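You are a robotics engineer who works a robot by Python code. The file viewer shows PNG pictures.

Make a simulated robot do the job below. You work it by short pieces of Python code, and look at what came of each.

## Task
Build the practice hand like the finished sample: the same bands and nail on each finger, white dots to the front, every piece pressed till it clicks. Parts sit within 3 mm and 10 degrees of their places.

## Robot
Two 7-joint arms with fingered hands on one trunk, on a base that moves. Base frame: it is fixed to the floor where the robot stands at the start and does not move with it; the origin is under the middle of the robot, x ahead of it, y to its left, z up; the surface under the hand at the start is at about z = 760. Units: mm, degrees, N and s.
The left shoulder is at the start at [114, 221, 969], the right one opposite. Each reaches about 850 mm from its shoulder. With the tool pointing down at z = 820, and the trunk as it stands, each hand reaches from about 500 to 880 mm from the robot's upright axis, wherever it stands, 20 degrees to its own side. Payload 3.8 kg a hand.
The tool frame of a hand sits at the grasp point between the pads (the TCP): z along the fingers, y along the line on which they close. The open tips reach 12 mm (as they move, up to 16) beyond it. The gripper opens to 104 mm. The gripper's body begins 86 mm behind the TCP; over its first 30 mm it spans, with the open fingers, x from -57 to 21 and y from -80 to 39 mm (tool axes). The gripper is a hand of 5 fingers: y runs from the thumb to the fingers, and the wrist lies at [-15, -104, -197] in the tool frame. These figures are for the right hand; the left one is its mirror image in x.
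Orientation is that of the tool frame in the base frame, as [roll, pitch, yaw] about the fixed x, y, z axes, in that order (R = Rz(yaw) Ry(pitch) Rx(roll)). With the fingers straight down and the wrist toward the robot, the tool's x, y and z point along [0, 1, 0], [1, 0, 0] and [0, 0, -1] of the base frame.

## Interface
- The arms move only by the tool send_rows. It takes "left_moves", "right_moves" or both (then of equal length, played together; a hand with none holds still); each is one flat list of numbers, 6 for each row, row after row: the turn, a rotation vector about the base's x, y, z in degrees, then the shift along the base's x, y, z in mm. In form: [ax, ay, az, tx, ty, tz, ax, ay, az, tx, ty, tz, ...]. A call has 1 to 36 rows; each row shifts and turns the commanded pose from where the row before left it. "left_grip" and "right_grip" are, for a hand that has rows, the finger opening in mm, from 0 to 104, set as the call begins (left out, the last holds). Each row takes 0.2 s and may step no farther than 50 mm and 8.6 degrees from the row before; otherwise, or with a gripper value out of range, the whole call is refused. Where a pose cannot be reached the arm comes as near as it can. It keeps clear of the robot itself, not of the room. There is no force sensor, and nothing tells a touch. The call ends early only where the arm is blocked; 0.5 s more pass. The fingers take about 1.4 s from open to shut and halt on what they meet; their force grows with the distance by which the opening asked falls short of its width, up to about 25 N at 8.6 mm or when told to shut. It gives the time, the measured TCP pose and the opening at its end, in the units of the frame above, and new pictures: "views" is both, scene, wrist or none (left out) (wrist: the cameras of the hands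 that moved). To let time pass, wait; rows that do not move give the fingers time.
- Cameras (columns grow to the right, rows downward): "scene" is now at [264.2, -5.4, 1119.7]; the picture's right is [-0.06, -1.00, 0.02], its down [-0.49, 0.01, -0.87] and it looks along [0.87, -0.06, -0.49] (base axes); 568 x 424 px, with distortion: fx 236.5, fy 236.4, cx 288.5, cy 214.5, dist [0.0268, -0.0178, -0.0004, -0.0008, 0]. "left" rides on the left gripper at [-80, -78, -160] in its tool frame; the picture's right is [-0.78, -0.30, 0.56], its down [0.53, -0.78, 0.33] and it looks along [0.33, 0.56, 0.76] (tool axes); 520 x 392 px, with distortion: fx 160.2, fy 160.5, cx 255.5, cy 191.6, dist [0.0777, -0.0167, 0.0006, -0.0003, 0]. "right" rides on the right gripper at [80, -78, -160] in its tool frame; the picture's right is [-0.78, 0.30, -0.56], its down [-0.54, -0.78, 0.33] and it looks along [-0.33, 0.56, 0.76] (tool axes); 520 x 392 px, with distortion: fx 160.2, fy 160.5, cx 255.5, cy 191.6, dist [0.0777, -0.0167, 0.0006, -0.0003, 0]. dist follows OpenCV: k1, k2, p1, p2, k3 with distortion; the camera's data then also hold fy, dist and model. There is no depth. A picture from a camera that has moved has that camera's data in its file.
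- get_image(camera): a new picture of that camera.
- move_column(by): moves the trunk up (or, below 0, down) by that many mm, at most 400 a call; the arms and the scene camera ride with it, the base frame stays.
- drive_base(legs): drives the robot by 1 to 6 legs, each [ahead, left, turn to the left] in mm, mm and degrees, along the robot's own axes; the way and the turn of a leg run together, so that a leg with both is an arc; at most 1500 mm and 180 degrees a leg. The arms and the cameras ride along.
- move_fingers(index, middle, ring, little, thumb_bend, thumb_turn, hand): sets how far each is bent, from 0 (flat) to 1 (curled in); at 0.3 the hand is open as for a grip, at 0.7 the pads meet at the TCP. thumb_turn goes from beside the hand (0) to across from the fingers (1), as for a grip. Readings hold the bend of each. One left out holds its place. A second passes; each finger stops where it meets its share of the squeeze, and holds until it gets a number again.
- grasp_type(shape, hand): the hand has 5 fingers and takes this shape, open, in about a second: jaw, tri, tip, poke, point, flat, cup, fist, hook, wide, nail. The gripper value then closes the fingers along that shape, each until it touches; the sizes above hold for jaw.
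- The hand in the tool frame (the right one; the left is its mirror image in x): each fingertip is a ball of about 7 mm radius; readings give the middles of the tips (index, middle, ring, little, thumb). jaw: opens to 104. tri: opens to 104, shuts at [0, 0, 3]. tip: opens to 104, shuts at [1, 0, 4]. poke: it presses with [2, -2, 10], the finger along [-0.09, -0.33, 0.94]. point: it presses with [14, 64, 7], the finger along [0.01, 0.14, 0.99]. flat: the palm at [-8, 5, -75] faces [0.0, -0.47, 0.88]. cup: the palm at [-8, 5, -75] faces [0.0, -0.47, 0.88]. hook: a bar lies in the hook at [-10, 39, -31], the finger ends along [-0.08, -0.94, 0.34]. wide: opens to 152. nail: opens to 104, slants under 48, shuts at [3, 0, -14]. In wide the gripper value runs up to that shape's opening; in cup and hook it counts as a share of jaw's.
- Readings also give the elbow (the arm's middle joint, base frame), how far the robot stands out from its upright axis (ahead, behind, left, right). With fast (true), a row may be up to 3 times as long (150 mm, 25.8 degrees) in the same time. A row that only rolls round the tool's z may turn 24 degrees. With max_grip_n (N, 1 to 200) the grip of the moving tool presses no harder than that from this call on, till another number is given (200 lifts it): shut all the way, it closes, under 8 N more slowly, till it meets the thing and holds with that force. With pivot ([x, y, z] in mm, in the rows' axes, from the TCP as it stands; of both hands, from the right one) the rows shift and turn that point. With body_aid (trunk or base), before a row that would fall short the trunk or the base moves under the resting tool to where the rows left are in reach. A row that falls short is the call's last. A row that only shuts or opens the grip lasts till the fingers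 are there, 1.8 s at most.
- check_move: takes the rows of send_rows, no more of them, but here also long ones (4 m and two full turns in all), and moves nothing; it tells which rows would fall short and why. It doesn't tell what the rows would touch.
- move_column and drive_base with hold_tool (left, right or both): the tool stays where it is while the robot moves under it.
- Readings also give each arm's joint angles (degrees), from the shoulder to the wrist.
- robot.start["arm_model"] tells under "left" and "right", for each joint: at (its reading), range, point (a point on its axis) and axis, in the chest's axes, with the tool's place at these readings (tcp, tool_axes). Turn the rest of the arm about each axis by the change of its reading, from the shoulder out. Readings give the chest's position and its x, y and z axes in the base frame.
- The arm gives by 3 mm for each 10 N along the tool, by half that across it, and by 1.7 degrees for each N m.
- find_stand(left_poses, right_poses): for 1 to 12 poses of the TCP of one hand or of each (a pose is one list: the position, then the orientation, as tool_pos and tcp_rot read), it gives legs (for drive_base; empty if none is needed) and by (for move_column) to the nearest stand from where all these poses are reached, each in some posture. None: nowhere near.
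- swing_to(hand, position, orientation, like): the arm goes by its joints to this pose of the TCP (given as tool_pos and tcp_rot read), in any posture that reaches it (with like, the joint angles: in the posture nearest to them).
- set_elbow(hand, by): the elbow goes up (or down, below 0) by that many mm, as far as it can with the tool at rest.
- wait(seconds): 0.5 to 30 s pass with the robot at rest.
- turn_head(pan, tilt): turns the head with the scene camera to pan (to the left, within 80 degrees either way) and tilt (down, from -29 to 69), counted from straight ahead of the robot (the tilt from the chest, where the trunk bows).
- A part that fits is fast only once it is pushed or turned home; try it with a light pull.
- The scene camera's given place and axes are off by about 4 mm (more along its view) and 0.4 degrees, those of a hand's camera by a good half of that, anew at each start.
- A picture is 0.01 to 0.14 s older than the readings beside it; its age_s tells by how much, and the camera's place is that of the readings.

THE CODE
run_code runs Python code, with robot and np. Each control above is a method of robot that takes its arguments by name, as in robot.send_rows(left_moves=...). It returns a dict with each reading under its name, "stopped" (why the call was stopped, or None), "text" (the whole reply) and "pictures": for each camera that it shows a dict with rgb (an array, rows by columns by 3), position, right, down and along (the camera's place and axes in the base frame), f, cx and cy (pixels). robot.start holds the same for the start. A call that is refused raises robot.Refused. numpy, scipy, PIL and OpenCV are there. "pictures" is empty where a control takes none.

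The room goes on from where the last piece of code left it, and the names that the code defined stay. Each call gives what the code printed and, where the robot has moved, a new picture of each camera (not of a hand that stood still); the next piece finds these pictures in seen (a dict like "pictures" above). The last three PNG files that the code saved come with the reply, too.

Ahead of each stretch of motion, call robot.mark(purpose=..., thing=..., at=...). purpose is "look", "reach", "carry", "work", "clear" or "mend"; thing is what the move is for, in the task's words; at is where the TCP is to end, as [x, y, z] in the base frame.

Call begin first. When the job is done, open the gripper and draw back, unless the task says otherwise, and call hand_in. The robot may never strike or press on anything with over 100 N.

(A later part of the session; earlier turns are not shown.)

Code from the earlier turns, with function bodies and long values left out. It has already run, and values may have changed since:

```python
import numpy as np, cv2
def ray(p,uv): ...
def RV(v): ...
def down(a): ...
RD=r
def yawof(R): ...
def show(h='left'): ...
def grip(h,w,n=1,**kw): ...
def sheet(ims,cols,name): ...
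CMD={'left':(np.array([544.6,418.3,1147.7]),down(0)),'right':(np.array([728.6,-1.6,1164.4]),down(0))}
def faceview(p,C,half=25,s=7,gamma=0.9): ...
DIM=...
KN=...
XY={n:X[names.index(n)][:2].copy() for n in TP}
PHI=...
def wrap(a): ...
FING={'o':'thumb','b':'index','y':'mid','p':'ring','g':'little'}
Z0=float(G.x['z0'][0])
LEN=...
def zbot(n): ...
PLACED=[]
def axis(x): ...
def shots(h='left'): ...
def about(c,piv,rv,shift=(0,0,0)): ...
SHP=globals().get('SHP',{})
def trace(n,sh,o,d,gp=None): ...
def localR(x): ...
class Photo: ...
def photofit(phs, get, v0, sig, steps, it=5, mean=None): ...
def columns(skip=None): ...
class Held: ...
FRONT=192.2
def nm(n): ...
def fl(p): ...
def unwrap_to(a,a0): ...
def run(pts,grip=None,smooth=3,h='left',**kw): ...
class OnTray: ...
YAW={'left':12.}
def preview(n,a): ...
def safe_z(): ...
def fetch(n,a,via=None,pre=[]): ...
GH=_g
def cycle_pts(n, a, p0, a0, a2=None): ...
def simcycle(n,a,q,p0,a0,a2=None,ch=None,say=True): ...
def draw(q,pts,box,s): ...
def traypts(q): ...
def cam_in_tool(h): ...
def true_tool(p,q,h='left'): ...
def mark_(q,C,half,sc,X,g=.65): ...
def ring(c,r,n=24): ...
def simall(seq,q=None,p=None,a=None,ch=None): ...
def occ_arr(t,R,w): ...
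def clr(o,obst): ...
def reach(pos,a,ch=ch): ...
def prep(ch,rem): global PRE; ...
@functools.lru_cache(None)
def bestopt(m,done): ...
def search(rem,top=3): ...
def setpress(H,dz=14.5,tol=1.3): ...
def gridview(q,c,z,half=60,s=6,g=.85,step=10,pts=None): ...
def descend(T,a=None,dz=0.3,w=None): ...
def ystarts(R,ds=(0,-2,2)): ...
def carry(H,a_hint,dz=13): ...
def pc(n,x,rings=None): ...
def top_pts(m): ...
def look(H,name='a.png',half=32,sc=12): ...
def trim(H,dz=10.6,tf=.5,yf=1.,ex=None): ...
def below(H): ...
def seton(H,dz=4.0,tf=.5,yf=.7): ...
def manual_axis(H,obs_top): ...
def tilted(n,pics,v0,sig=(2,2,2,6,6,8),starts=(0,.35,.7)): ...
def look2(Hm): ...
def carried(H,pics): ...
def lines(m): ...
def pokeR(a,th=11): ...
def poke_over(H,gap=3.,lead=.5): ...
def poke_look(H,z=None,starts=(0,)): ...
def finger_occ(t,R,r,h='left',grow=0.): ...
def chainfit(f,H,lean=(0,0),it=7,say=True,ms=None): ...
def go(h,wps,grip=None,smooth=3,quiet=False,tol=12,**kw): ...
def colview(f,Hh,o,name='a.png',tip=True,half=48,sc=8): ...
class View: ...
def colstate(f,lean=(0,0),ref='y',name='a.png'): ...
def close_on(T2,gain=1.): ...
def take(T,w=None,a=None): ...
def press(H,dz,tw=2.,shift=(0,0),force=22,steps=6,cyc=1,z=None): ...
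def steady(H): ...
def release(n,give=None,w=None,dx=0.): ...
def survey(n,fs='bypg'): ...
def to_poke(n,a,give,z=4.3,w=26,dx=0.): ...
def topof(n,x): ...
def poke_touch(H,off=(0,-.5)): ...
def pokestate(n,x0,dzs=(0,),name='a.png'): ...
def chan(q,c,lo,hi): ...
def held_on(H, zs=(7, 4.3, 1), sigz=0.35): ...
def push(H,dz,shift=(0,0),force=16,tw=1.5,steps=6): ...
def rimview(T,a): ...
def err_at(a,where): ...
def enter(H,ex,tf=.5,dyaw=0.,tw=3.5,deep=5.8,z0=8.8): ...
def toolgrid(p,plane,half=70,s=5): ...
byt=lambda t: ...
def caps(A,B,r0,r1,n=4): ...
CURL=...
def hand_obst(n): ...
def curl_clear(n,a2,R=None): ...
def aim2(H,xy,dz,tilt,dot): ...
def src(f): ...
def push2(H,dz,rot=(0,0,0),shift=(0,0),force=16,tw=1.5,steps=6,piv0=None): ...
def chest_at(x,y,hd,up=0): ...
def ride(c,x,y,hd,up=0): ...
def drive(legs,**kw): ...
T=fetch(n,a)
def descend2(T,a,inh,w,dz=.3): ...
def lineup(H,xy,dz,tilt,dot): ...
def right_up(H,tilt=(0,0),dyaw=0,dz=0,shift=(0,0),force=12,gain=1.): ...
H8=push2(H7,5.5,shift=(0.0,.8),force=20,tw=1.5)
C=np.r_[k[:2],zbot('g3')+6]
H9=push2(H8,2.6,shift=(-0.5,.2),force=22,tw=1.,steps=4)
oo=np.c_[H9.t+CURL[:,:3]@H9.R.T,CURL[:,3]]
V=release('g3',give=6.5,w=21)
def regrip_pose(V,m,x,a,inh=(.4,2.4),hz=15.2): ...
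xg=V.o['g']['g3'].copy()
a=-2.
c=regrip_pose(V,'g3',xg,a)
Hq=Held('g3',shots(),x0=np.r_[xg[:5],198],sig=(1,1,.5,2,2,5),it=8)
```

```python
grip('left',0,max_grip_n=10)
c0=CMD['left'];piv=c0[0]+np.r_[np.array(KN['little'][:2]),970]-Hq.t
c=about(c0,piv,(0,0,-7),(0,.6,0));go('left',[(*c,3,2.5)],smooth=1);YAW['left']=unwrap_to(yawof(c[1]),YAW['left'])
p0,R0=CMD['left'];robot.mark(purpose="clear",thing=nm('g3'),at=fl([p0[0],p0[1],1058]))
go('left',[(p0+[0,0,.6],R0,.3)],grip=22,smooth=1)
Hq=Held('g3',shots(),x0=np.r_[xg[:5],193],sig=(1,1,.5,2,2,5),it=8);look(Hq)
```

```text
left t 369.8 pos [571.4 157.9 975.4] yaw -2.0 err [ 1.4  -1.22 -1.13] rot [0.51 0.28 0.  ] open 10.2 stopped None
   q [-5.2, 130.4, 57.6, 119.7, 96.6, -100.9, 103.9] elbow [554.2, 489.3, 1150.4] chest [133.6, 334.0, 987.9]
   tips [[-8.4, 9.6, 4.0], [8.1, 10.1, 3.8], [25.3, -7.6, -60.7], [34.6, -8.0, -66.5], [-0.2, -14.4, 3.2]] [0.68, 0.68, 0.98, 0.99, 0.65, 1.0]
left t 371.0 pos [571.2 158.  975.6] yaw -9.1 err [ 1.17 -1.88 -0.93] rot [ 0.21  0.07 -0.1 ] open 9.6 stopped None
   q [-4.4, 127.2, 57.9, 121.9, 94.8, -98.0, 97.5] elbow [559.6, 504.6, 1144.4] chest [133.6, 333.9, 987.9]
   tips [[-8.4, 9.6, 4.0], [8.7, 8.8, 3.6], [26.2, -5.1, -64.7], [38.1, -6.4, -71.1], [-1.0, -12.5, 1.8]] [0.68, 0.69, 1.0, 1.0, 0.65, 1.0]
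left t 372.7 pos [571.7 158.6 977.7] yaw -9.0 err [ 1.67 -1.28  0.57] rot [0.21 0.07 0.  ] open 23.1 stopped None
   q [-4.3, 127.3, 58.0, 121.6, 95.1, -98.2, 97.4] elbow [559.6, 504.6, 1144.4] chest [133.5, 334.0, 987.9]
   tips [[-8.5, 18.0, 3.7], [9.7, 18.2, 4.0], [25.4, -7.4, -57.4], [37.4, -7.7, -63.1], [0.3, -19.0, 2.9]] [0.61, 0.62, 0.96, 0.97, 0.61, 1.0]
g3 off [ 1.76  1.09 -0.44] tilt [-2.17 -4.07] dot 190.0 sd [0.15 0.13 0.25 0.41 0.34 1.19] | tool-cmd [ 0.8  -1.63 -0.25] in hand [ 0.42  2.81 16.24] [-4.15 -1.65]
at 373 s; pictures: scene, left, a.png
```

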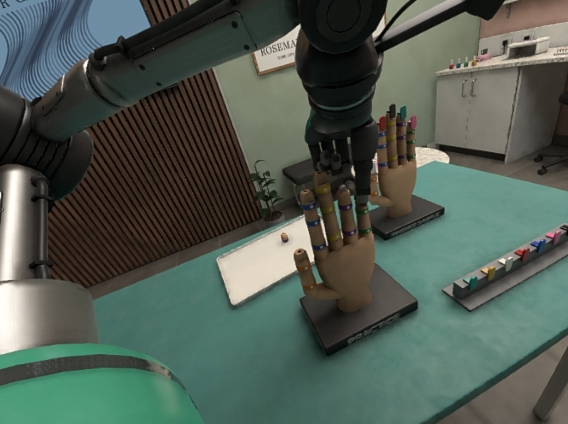

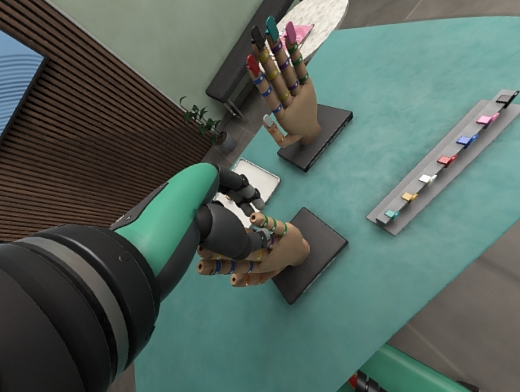

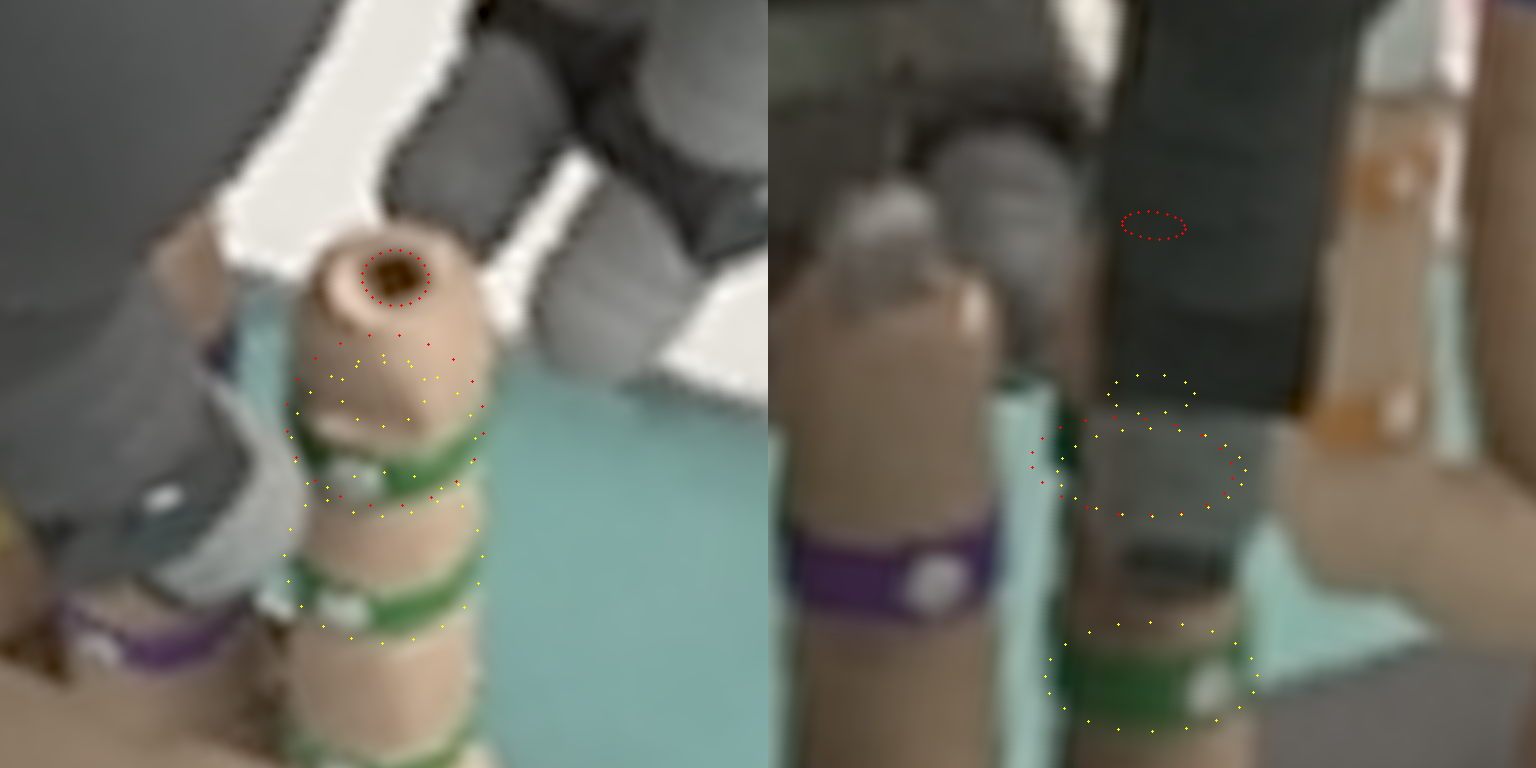

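```python
def dotfit(m,qs,occs,x0,say=True,zmax=9.):
    # dot heading from the band alone, one picture at a time (sideways place free, height along the ray held)
    out=[]
    for q,oc in zip(qs,occs):
        ph=Photo(q,m,x0,SHP[m],oc)
        u0,v0,u1,v1=ph.box;U,V_=np.meshgrid(np.arange(u0,u1),np.arange(v0,v1));t=np.linspace(0,6.28,24);r=SHP[m][0]+2.5
        C,NN,Pt,_=trace(m,SHP[m],(q['position']-x0[:3])@localR(x0),ray(q,np.c_[U.ravel(),V_.ravel()])@localR(x0))
        band=((C==1)|(C==7)).reshape(ph.h,ph.w).astype(np.uint8);keep=(cv2.dilate(band,np.ones((5,5),np.uint8)).ravel()>0)&~((C>=0)&(C!=7)&(Pt[:,2]>zmax+1))
        sel=keep[ph.m];ph.m=ph.m&keep;ph.G=ph.G[sel];ph.y=ph.img[ph.m];ph.wt=np.ones(ph.m.sum())
        if ph.m.sum()<40 or not (ph.m&(C==7)).any(): out.append((np.nan,99));continue
        v,sd,c=photofit([ph],lambda v,k:(np.r_[v[:3],x0[3:5],v[3]],SHP[m],None),np.r_[x0[:3],x0[5]],(1,1,1,12),[.3,.3,.4,3],8);out.append((v[3],sd[3]))
    if say: print('  ',m,' '.join('%s %.1f+-%.1f'%(q['cam'],*o) for q,o in zip(qs,out)))
    return out
def dots(Hh,ms):
    R_={}
    for m in ms:
        k=KN[FING[m[0]]];x0=np.r_[k[0],k[1],zbot(m)+.3,0,0,FRONT];ab=[(k[0],k[1],zbot(j),zbot(j)+LEN[j],DIM[j][0]+.5) for j in PLACED if j[0]==m[0] and j>m]
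        oc=finger_occ(Hh.t,Hh.R,Hh.pics[0]['read'],Hh.h)+columns(FING[m[0]])+ab;R_[m]=dotfit(m,Hh.Q,[oc]*len(Hh.Q),x0)
    return R_
print('survey');dots(V,sorted(PLACED));print('now');dots(Hq,['g1','g2','g3','p1','p2']);
```

```text
survey
   b1 left 186.7+-5.2 scene 191.5+-1.0
   b2 left nan+-99.0 scene 194.7+-1.0
   b3 left nan+-99.0 scene 191.8+-1.7
   g1 left 196.4+-2.0 scene 195.0+-1.3
   g2 left 194.3+-2.1 scene 193.8+-1.5
   g3 left 196.0+-2.5 scene 200.2+-1.4
   o1 left 191.1+-8.4 scene 193.9+-1.4
   o3 left 185.9+-4.5 scene 196.8+-1.2
   p1 left 187.0+-2.1 scene 187.0+-1.4
   p2 left 185.1+-1.0 scene 187.6+-1.0
   y1 left 189.1+-7.4 scene 197.8+-1.8
   y2 left nan+-99.0 scene 190.8+-1.7
   y3 left nan+-99.0 scene 186.9+-1.7
now
   g1 left 191.5+-1.0 scene 193.9+-1.6
   g2 left 192.9+-1.0 scene 195.9+-1.4
   g3 left 198.6+-1.3 scene nan+-99.0
   p1 left 190.8+-4.7 scene 189.5+-1.2
   p2 left nan+-99.0 scene 187.7+-1.0
at 373 s; pictures: none, as the robot has not moved
```

```python
n='p3'
for a in (-58,-64,-70,-76):
    preview(n,a);print('   curl',curl_clear(n,a+wrap(FRONT-PHI[n])))
a=-70;p0=CMD['left'][0];simcycle(n,a,RD['left_joint angles'],np.r_[p0[:2],1058],YAW['left']);
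sheet([gridview(T.Q[0],XY[n],Z0+7,70,5)],1,'a.png')
```

```text
p3 pick yaw -58 clear (99, None) | place yaw 7 clear shut (np.float64(5.1), 'y2') open (np.float64(9.2), 'y2')
   curl (9.5, 'mid top')
p3 pick yaw -64 clear (99, None) | place yaw 1 clear shut (np.float64(6.5), 'y2') open (np.float64(10.2), 'little top')
   curl (10.9, 'mid top')
p3 pick yaw -70 clear (99, None) | place yaw -5 clear shut (np.float64(6.8), 'little top') open (np.float64(8.6), 'little top')
   curl (12.0, 'mid top')
p3 pick yaw -76 clear (99, None) | place yaw -11 clear shut (np.float64(5.9), 'little top') open (np.float64(7.1), 'little top')
   curl (12.8, 'mid top')
  p3 a -70->-5 fetch: arm clearance 148, ik err 0.2, lowest elbow 943, margin 11, max step 13, q end [-13.  82.  40.  93.  98. -62. -25.] elbow [559. 623. 943.] 
      carry: arm clearance 141, ik err 0.3, lowest elbow 943, margin 6, max step 14, q end [  -1.  129.   65.  113.  100. -109.   93.] elbow [ 548.  509. 1157.]
at 373 s; pictures: a.png
```

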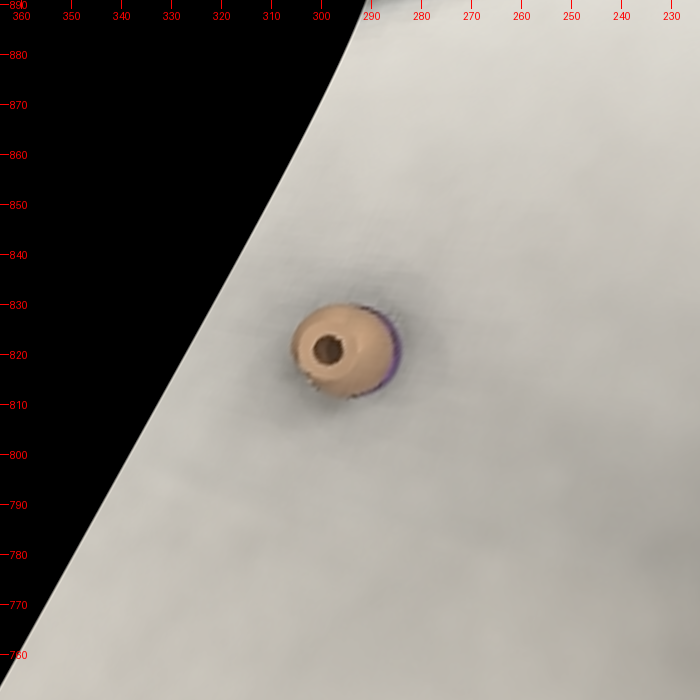

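```python
GH['p3']=11.4;n='p3';a=-72;p0=CMD['left'][0];a0=YAW['left']
T=fetch(n,a,pre=[(p0+[0,0,14],a0,9),(np.r_[p0[:2],safe_z()],a0,25)]);rimview(T,a);dotfit(n,T.Q[:1],[finger_occ(T.t,T.R,RD)],T.x)
```

```text
18 rows: every row is in reach | model: arm clearance 126, ik err 0.1, lowest elbow 951, margin 13, max step 12, q end [-11.  83.  43.  91. 100. -66. -26.] elbow [563. 620. 951.]
left t 376.7 pos [822.3 294.3 806.6] yaw -72.1 err [ 2.15 -2.06 -1.3 ] rot [ 0.25 -0.13 -0.1 ] open 31.9 stopped None
   q [-7.9, 83.7, 39.2, 91.1, 99.9, -66.4, -26.0] elbow [563.8, 619.3, 952.2] chest [133.4, 334.2, 988.5]
   tips [[-8.9, 21.4, 3.9], [8.5, 22.3, 3.8], [25.0, -6.7, -54.7], [36.8, -8.8, -62.4], [0.0, -23.8, 3.9]] [0.58, 0.58, 0.95, 0.96, 0.57, 1.0]
p3 moved [-0.46 -1.5 ] dot 128.4 (was 127.3) sd [0.07 0.08 0.99] tool-cmd [ 1.3  -1.95 -0.99] in hand [-1.58  1.48 45.  ]
   p3 left 129.1+-2.1
at 377 s; pictures: scene, left, a.png
```

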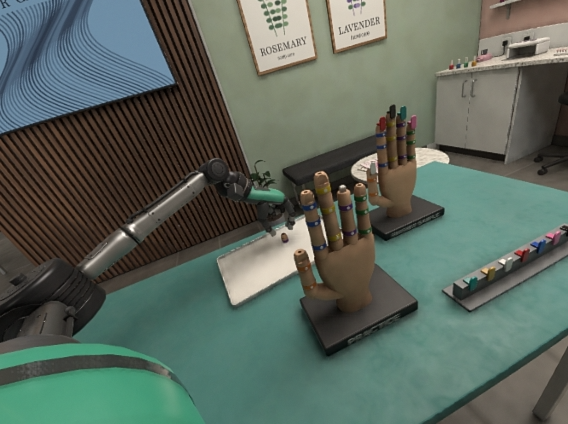

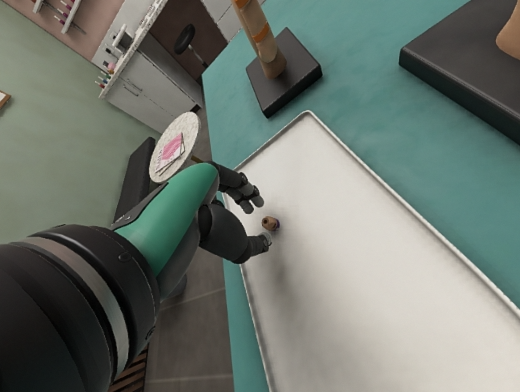

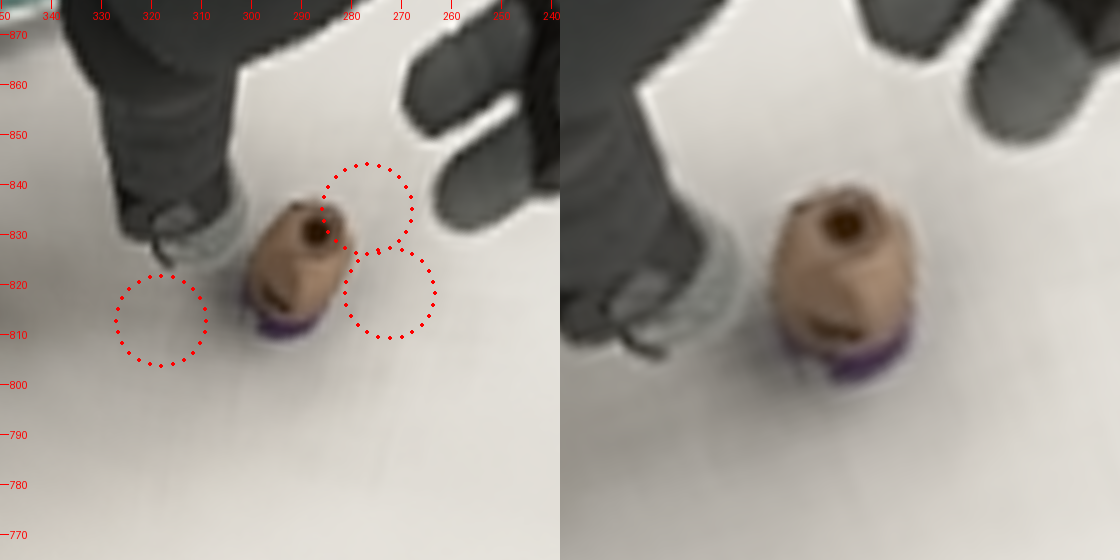

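```python
XY['p3']=T.x[:2].copy();PHI['p3']=128.4
descend2(T,-72,(.4,1.6),25)
T2=OnTray('p3',shots());sheet(T2.ims(30,12)[:2],2,'a.png')
```

```text
6 rows: every row is in reach | model: arm clearance 233, ik err 0.1, lowest elbow 941, margin 48, max step 1, q end [ -9.  82.  37.  92.  99. -63. -27.] elbow [560. 622. 941.]
left t 378.4 pos [820.9 293.9 777.5] yaw -72.1 err [ 2.63 -2.11 -0.69] rot [ 0.16 -0.16 -0.1 ] open 26.7 stopped None
   q [-10.0, 83.0, 36.5, 91.5, 99.8, -61.8, -27.1] elbow [560.3, 617.9, 948.2] chest [133.4, 335.4, 990.7]
   tips [[-8.6, 20.3, 4.2], [9.5, 19.8, 4.1], [25.0, -6.8, -55.7], [35.5, -8.5, -61.9], [0.0, -19.5, 1.7]] [0.6, 0.61, 0.95, 0.96, 0.59, 1.0]
p3 moved [-0.65 -0.44] dot 127.5 (was 128.4) sd [0.07 0.06 0.84] tool-cmd [ 1.85 -2.61 -0.6 ] in hand [-0.68  1.03 15.69]
at 378 s; pictures: scene, left, a.png
```

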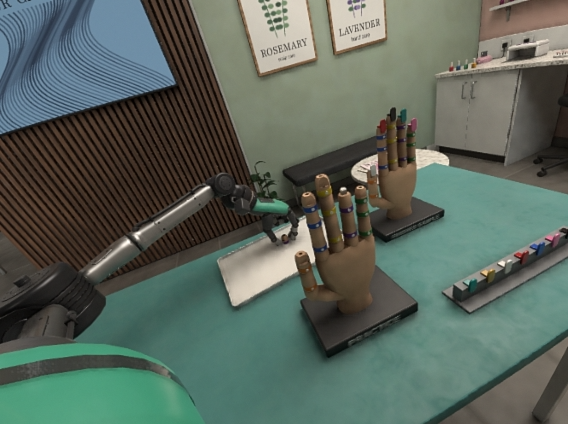

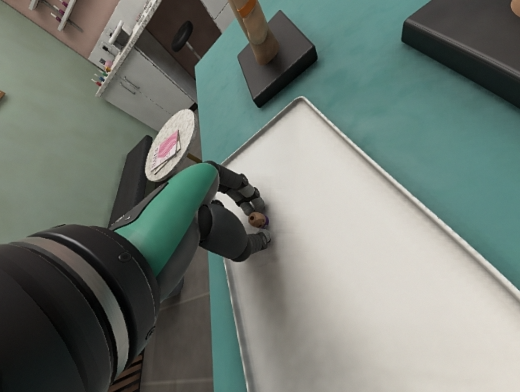

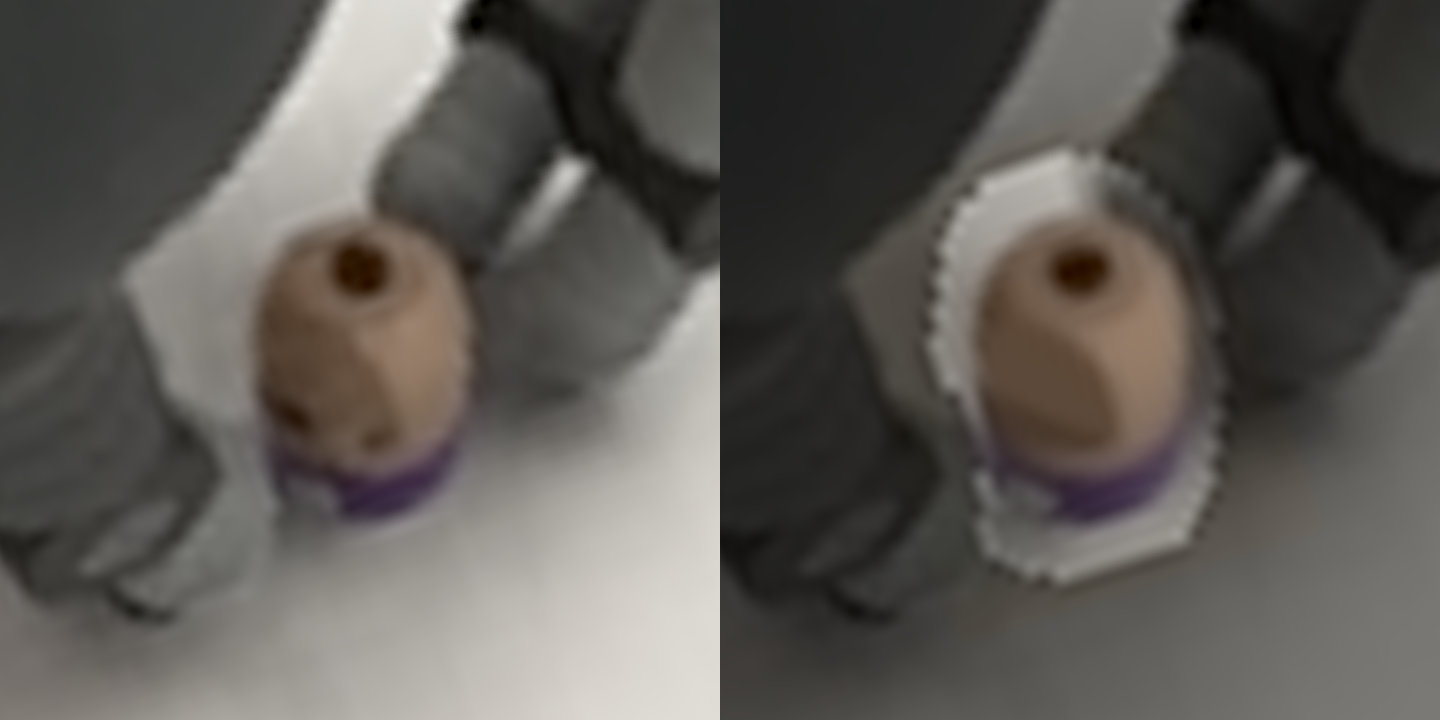

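```python
p0,R0=CMD['left'];d=R0@np.array([-.9,-.2,-.3]);go('left',[(p0+d,R0,3)],smooth=1)
grip('left',0,max_grip_n=7.5)
inh=(T2.inhand[0]-R0.T@d,T2.inhand[1])
H3=Held('p3',shots(),inhand=inh,sig=(2.5,2.5,.6,3,3,4),it=8,starts=ystarts(T2.R,(0,-2,2)));sheet(H3.ims(30,12)[:2],2,'a.png');print(H3.x)
```

```text
left t 378.8 pos [818.1 293.2 778. ] yaw -72.0 err [ 0.75 -2.73 -0.49] rot [ 0.16 -0.16  0.  ] open 26.7 stopped None
   q [-10.0, 82.7, 36.6, 91.7, 99.5, -61.9, -26.9] elbow [560.4, 622.4, 945.5] chest [133.5, 335.3, 990.7]
   tips [[-8.6, 20.3, 4.2], [9.5, 19.8, 4.1], [25.0, -6.8, -55.7], [35.5, -8.5, -61.9], [0.0, -19.5, 1.7]] [0.6, 0.61, 0.95, 0.96, 0.59, 1.0]
left t 380.3 pos [817.9 293.2 778.5] yaw -72.1 err [ 0.55 -2.73  0.01] rot [ 0.16 -0.16 -0.1 ] open 8.8 stopped None
   q [-10.0, 82.7, 36.6, 91.7, 99.5, -62.0, -26.9] elbow [560.4, 622.4, 945.5] chest [133.3, 335.4, 990.8]
   tips [[-9.2, 9.7, 4.0], [9.4, 10.8, 3.4], [24.4, -6.8, -60.6], [36.3, -7.8, -67.0], [-0.3, -14.8, 2.3]] [0.67, 0.67, 0.98, 1.0, 0.65, 1.0]
p3 off [ 255.62  111.75 -224.13] tilt [-1.78 -0.69] dot 126.9 sd [0.24 0.31 0.22 0.67 0.82 1.54] | tool-cmd [ 3.74 -2.29 -1.26] in hand [ 1.29  0.51 16.4 ] [-1.69 -0.03]
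      tries [(-224.0, 455), (-223.8, 446), (-224.2, 445)]
[822.53 293.6  760.84  -1.78  -0.69 126.88]
at 380 s; pictures: scene, left, a.png
```

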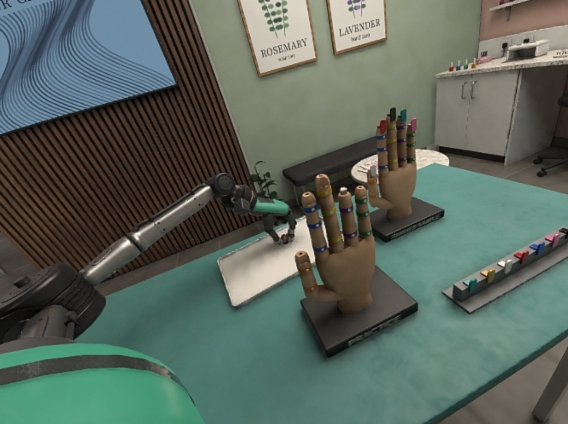

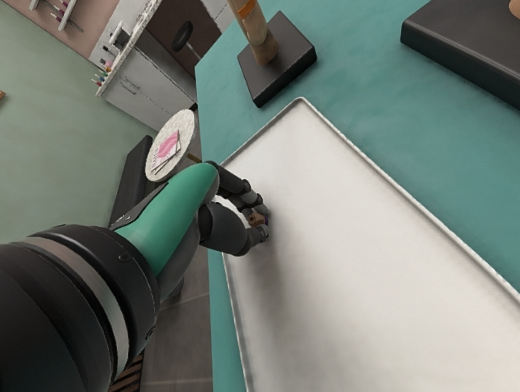

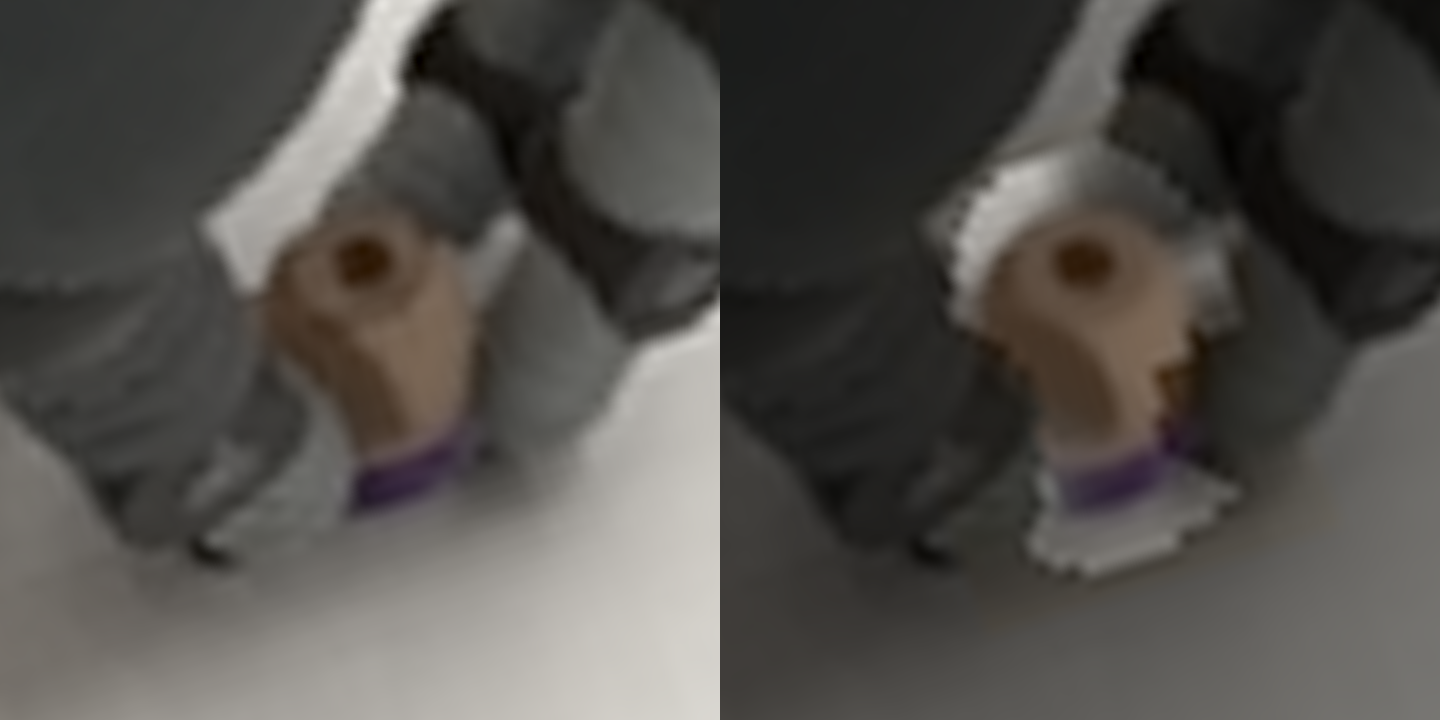

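```python
H3.inhand=(np.array([.8,1.6,16.2]),H3.inhand[1])
H=carry(H3,-8,14);below(H);look(H)
```

```text
19 rows: every row is in reach | model: arm clearance 143, ik err 0.3, lowest elbow 944, margin 9, max step 14, q end [  -1.  126.   61.  121.   98. -104.   96.] elbow [ 555.  520. 1148.]
left t 384.6 pos [ 566.7  180.4 1015.4] yaw -7.0 err [ 0.97 -2.64 -0.07] rot [ 0.02  0.2  -0.33] open 8.9 stopped None
   q [5.8, 128.5, 53.3, 119.7, 101.4, -100.0, 94.5] elbow [540.9, 527.1, 1162.1] chest [133.5, 334.3, 988.2]
   tips [[-9.2, 9.7, 4.0], [9.4, 10.8, 3.4], [26.5, -4.0, -66.1], [35.9, -5.8, -70.5], [0.0, -12.4, 3.6]] [0.68, 0.67, 1.0, 1.0, 0.66, 1.0]
p3 off [ 2.04 -0.91 12.15] tilt [-7.25  1.86] dot 188.3 sd [0.25 0.18 0.27 0.52 0.57 0.84] | tool-cmd [ 0.59 -2.28 -1.42] in hand [ 0.47  2.63 16.92] [ 1.07 -7.54]
      tries [(12.1, 657), (13.2, 669), (13.7, 1088)]
   recheck p2 off [-0.21 -0.3  -0.3 ] tilt [ 0.75 -0.13] dot 188.6 top [ 0.14 -0.36 -0.3 ] sd [0.13 0.09 0.12 0.48 0.34 0.69]
   piece against the top below: [ 1.89 -0.55]
at 385 s; pictures: scene, left, a.png
```

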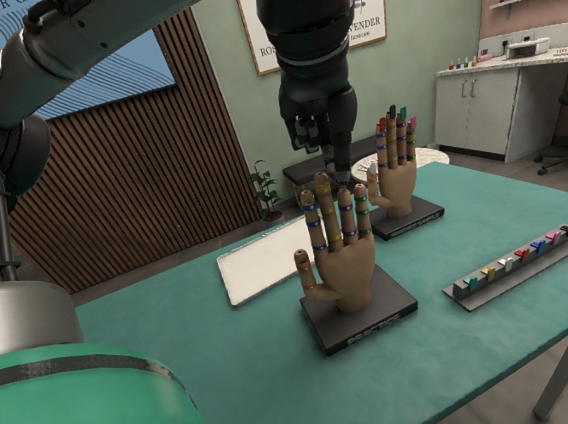

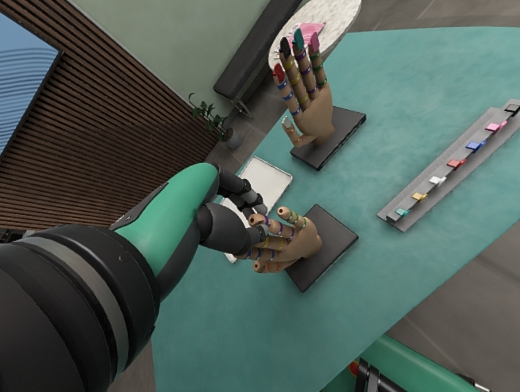

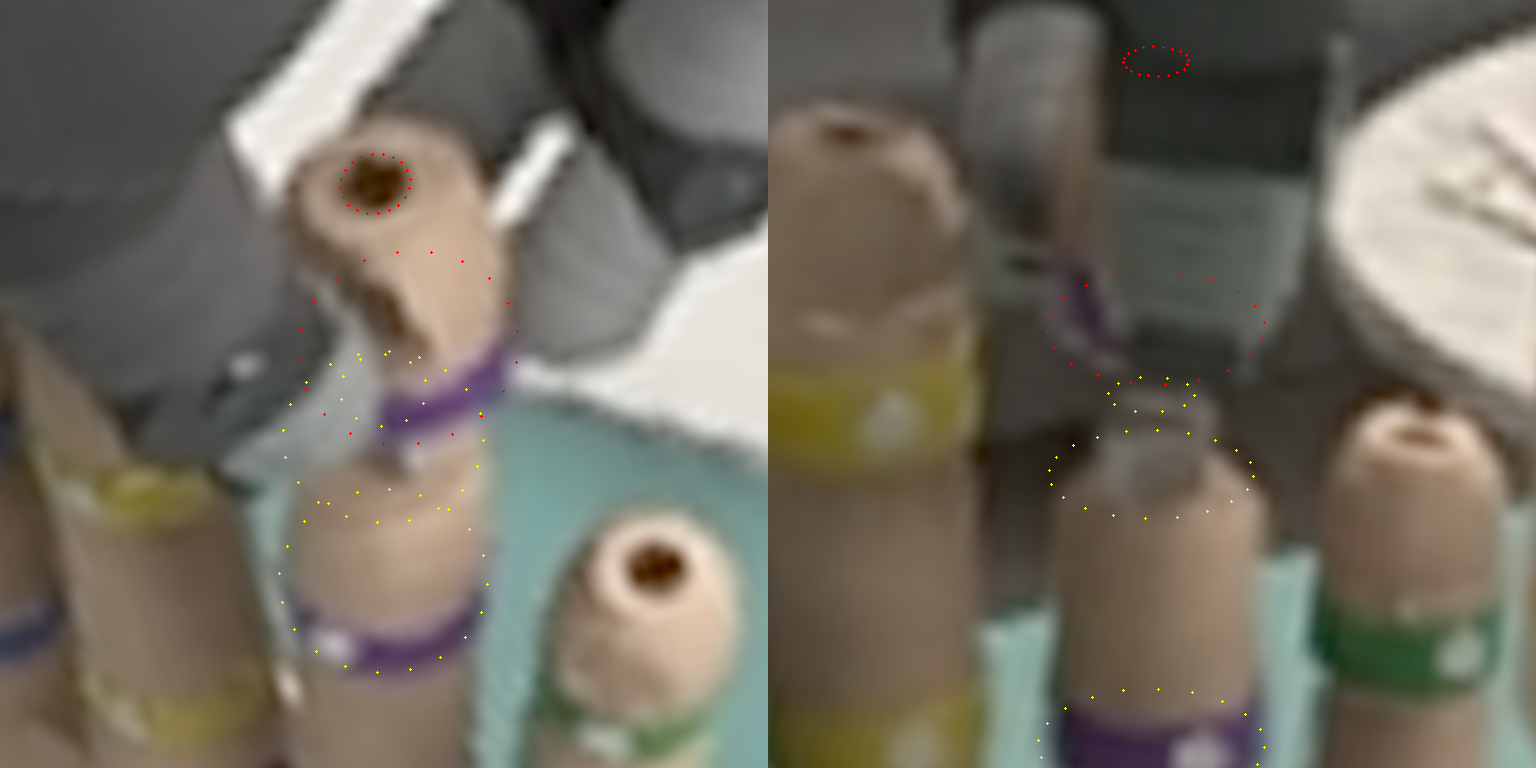

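```python
H=lineup(H,(.5,-.4),9.8,(-1.,.5),188.3);show();look(H)
```

```text
p3 off [ 0.23 -0.1  12.9 ] tilt [-1.69  0.62] dot 188.9 sd [0.18 0.17 0.23 0.48 0.43 0.72] | tool-cmd [ 0.46 -1.75  1.04] in hand [ 0.23  2.46 16.3 ] [ 1.1  -8.29]
      tries [(12.9, 595), (13.3, 601), (12.4, 599)]
   recheck p2 off [-0.06 -0.36 -0.09] tilt [-0.52  0.49] dot 188.0 top [-0.3  -0.13 -0.09] sd [0.15 0.09 0.11 0.49 0.34 0.92]
   piece against the top below: [0.53 0.03]
left t 385.9 pos [ 566.6  181.7 1013.4] yaw -6.6 err [ 0.55 -1.45  0.1 ] rot [ 0.1   0.13 -0.13] open 8.9 stopped None
   q [4.3, 128.0, 53.2, 115.8, 105.6, -100.5, 91.9] elbow [544.4, 523.3, 1158.6] chest [133.5, 334.4, 988.2]
   tips [[-9.2, 9.7, 4.0], [9.4, 10.8, 3.4], [26.5, -4.0, -66.1], [35.9, -5.8, -70.5], [0.0, -12.4, 3.6]] [0.68, 0.67, 1.0, 1.0, 0.66, 1.0]
at 386 s; pictures: scene, left, a.png
```

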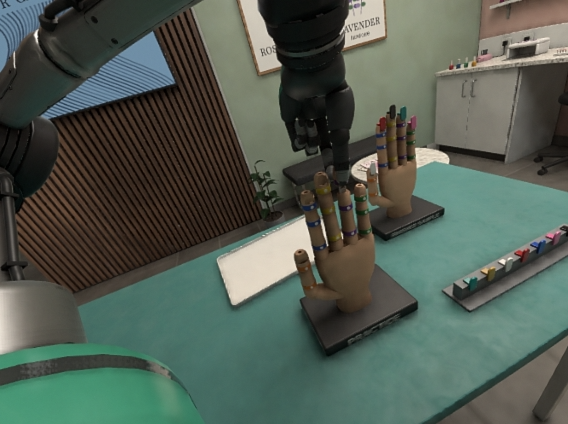

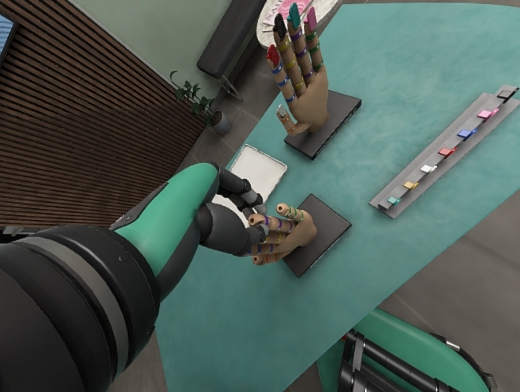

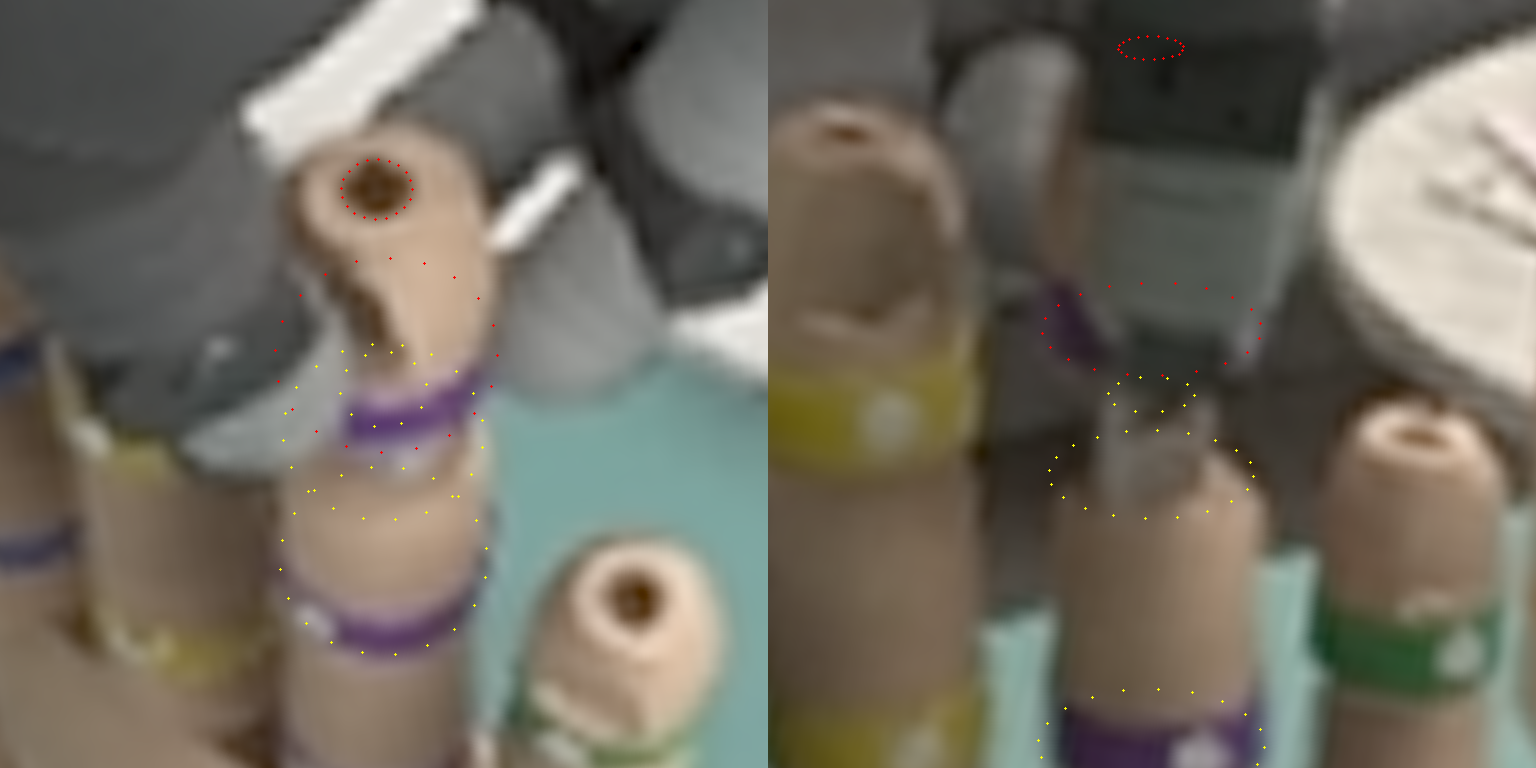

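```python
H5=enter(H,(-0.1,-0.4),0.2,0.,tw=3.,deep=5.8,z0=9.3)
look(H5)
```

```text
5 rows: every row is in reach | model: arm clearance 151, ik err 0.1, lowest elbow 1154, margin 14, max step 4, q end [   4.  127.   53.  117.  105. -100.   93.] elbow [ 545.  524. 1155.]
left t 387.4 pos [ 567.9  182.  1007.2] yaw -6.8 err [ 2.08 -0.81  3.3 ] rot [-0.3   0.03 -0.22] open 9.0 stopped None
   q [4.0, 127.6, 52.6, 116.8, 105.2, -99.5, 92.4] elbow [544.7, 521.1, 1157.4] chest [133.5, 335.5, 988.8]
   tips [[-8.4, 9.7, 3.4], [9.1, 9.8, 3.0], [26.5, -4.0, -66.1], [35.9, -5.8, -70.5], [0.0, -12.4, 3.6]] [0.69, 0.68, 1.0, 1.0, 0.65, 1.0]
p3 off [ 0.37 -0.35  5.04] tilt [-2.83  5.03] dot 188.2 sd [0.21 0.21 0.21 0.54 0.55 0.8 ] | tool-cmd [ 0.41 -2.07  2.43] in hand [ 0.74  2.86 16.1 ] [  5.12 -10.03]
      tries [(5.0, 562), (5.0, 562), (5.1, 564)]
   recheck p2 off [-0.29 -0.44 -0.13] tilt [0.63 0.49] dot 187.4 top [ 0.01 -0.21 -0.13] sd [0.12 0.1  0.13 0.59 0.42 0.78]
   piece against the top below: [ 0.36 -0.14]
at 387 s; pictures: scene, left, a.png
```

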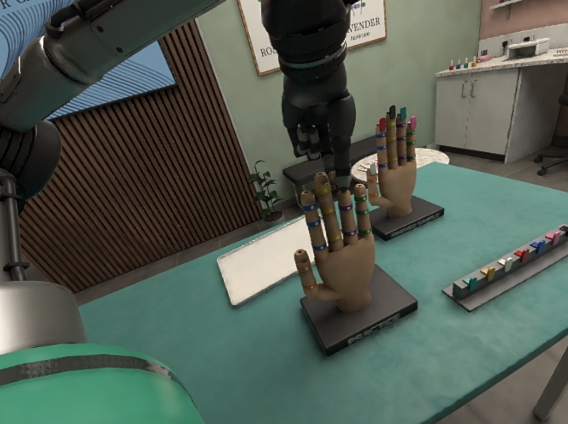

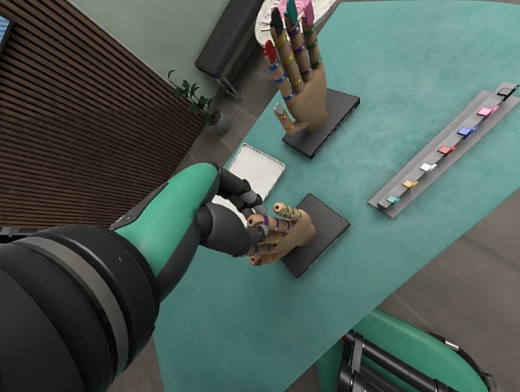

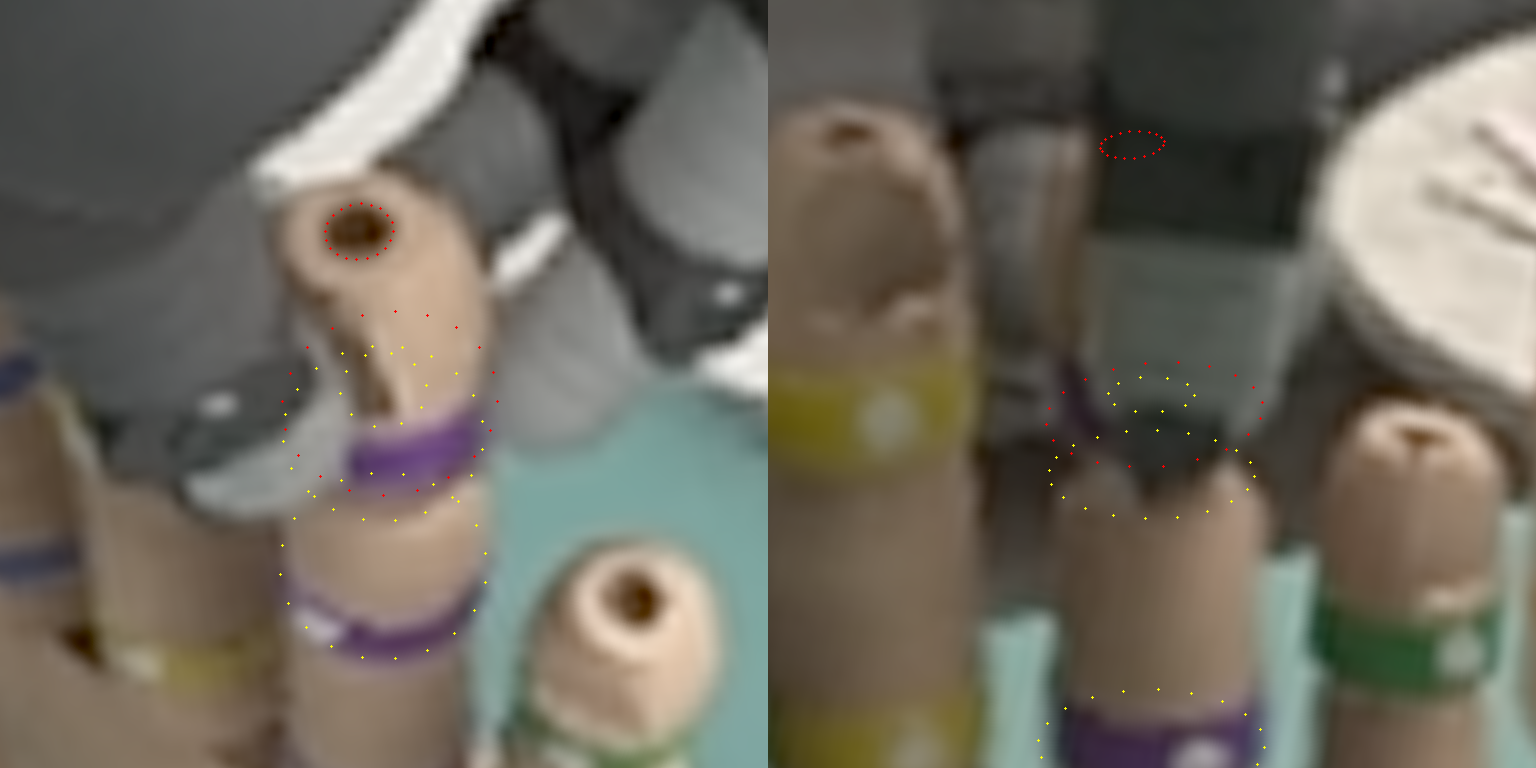

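```python
p0,R0=CMD['left'];k=KN['ring']
go('left',[(p0+[0,0,2.6],R0,4)],smooth=1,quiet=True)
R1=RV([0,1.5,0])@down(-7.);foot=np.r_[k[0]+.1,k[1]-.3,zbot('p3')+4.8];tn=foot+[0,0,10.]-R1@np.array([.4,2.5,4.]);c=tn-[.6,-1.7,.8];print(c,CMD['left'][0])
p1=CMD['left'][0];go('left',[(p1+[0.0,0,-.1],R0,.1),(c,R1,3,3)],grip=20,smooth=1);YAW['left']=-7.
Hq=Held('p3',shots(),x0=np.r_[foot,-1,2,188],sig=(1,1,.8,3,3,5),it=8,starts=ystarts(CMD['left'][1],(0,-1.5,1.5)));below(Hq);dots(Hq,['p2']);dotfit('p3',Hq.Q[:1],[finger_occ(Hq.t,Hq.R,RD)],Hq.x);look(Hq)
```

```text
[ 563.98  183.16 1003.03] [ 565.82  182.81 1006.5 ]
left t 389.7 pos [ 564.4  181.7 1004.5] yaw -7.3 err [ 0.42 -1.46  1.47] rot [ 0.01  0.21 -0.3 ] open 19.5 stopped None
   q [5.7, 127.5, 52.3, 121.0, 101.7, -98.6, 95.1] elbow [542.2, 527.9, 1159.4] chest [133.2, 336.0, 988.1]
   tips [[-8.8, 15.8, 5.0], [7.9, 17.0, 3.6], [24.9, -5.3, -55.1], [35.8, -8.2, -63.2], [-0.5, -17.7, 2.5]] [0.63, 0.62, 0.96, 0.97, 0.62, 1.0]
p3 off [ 0.59 -0.66  4.71] tilt [-2.63  6.34] dot 189.0 sd [0.15 0.12 0.2  0.35 0.38 0.58] | tool-cmd [ 0.44 -2.02  0.41] in hand [ 0.46  3.42 13.67] [ 5.84 -4.99]
      tries [(4.9, 764), (4.7, 762), (4.7, 757)]
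   recheck p2 off [-0.03 -0.61 -0.11] tilt [-0.75  0.77] dot 187.2 top [-0.39 -0.25 -0.12] sd [0.14 0.1  0.14 0.57 0.45 0.75]
   piece against the top below: [ 0.97 -0.42]
   p2 left 186.9+-1.4 scene 188.3+-1.1
   p3 left 191.3+-1.2
at 390 s; pictures: scene, left, a.png
```

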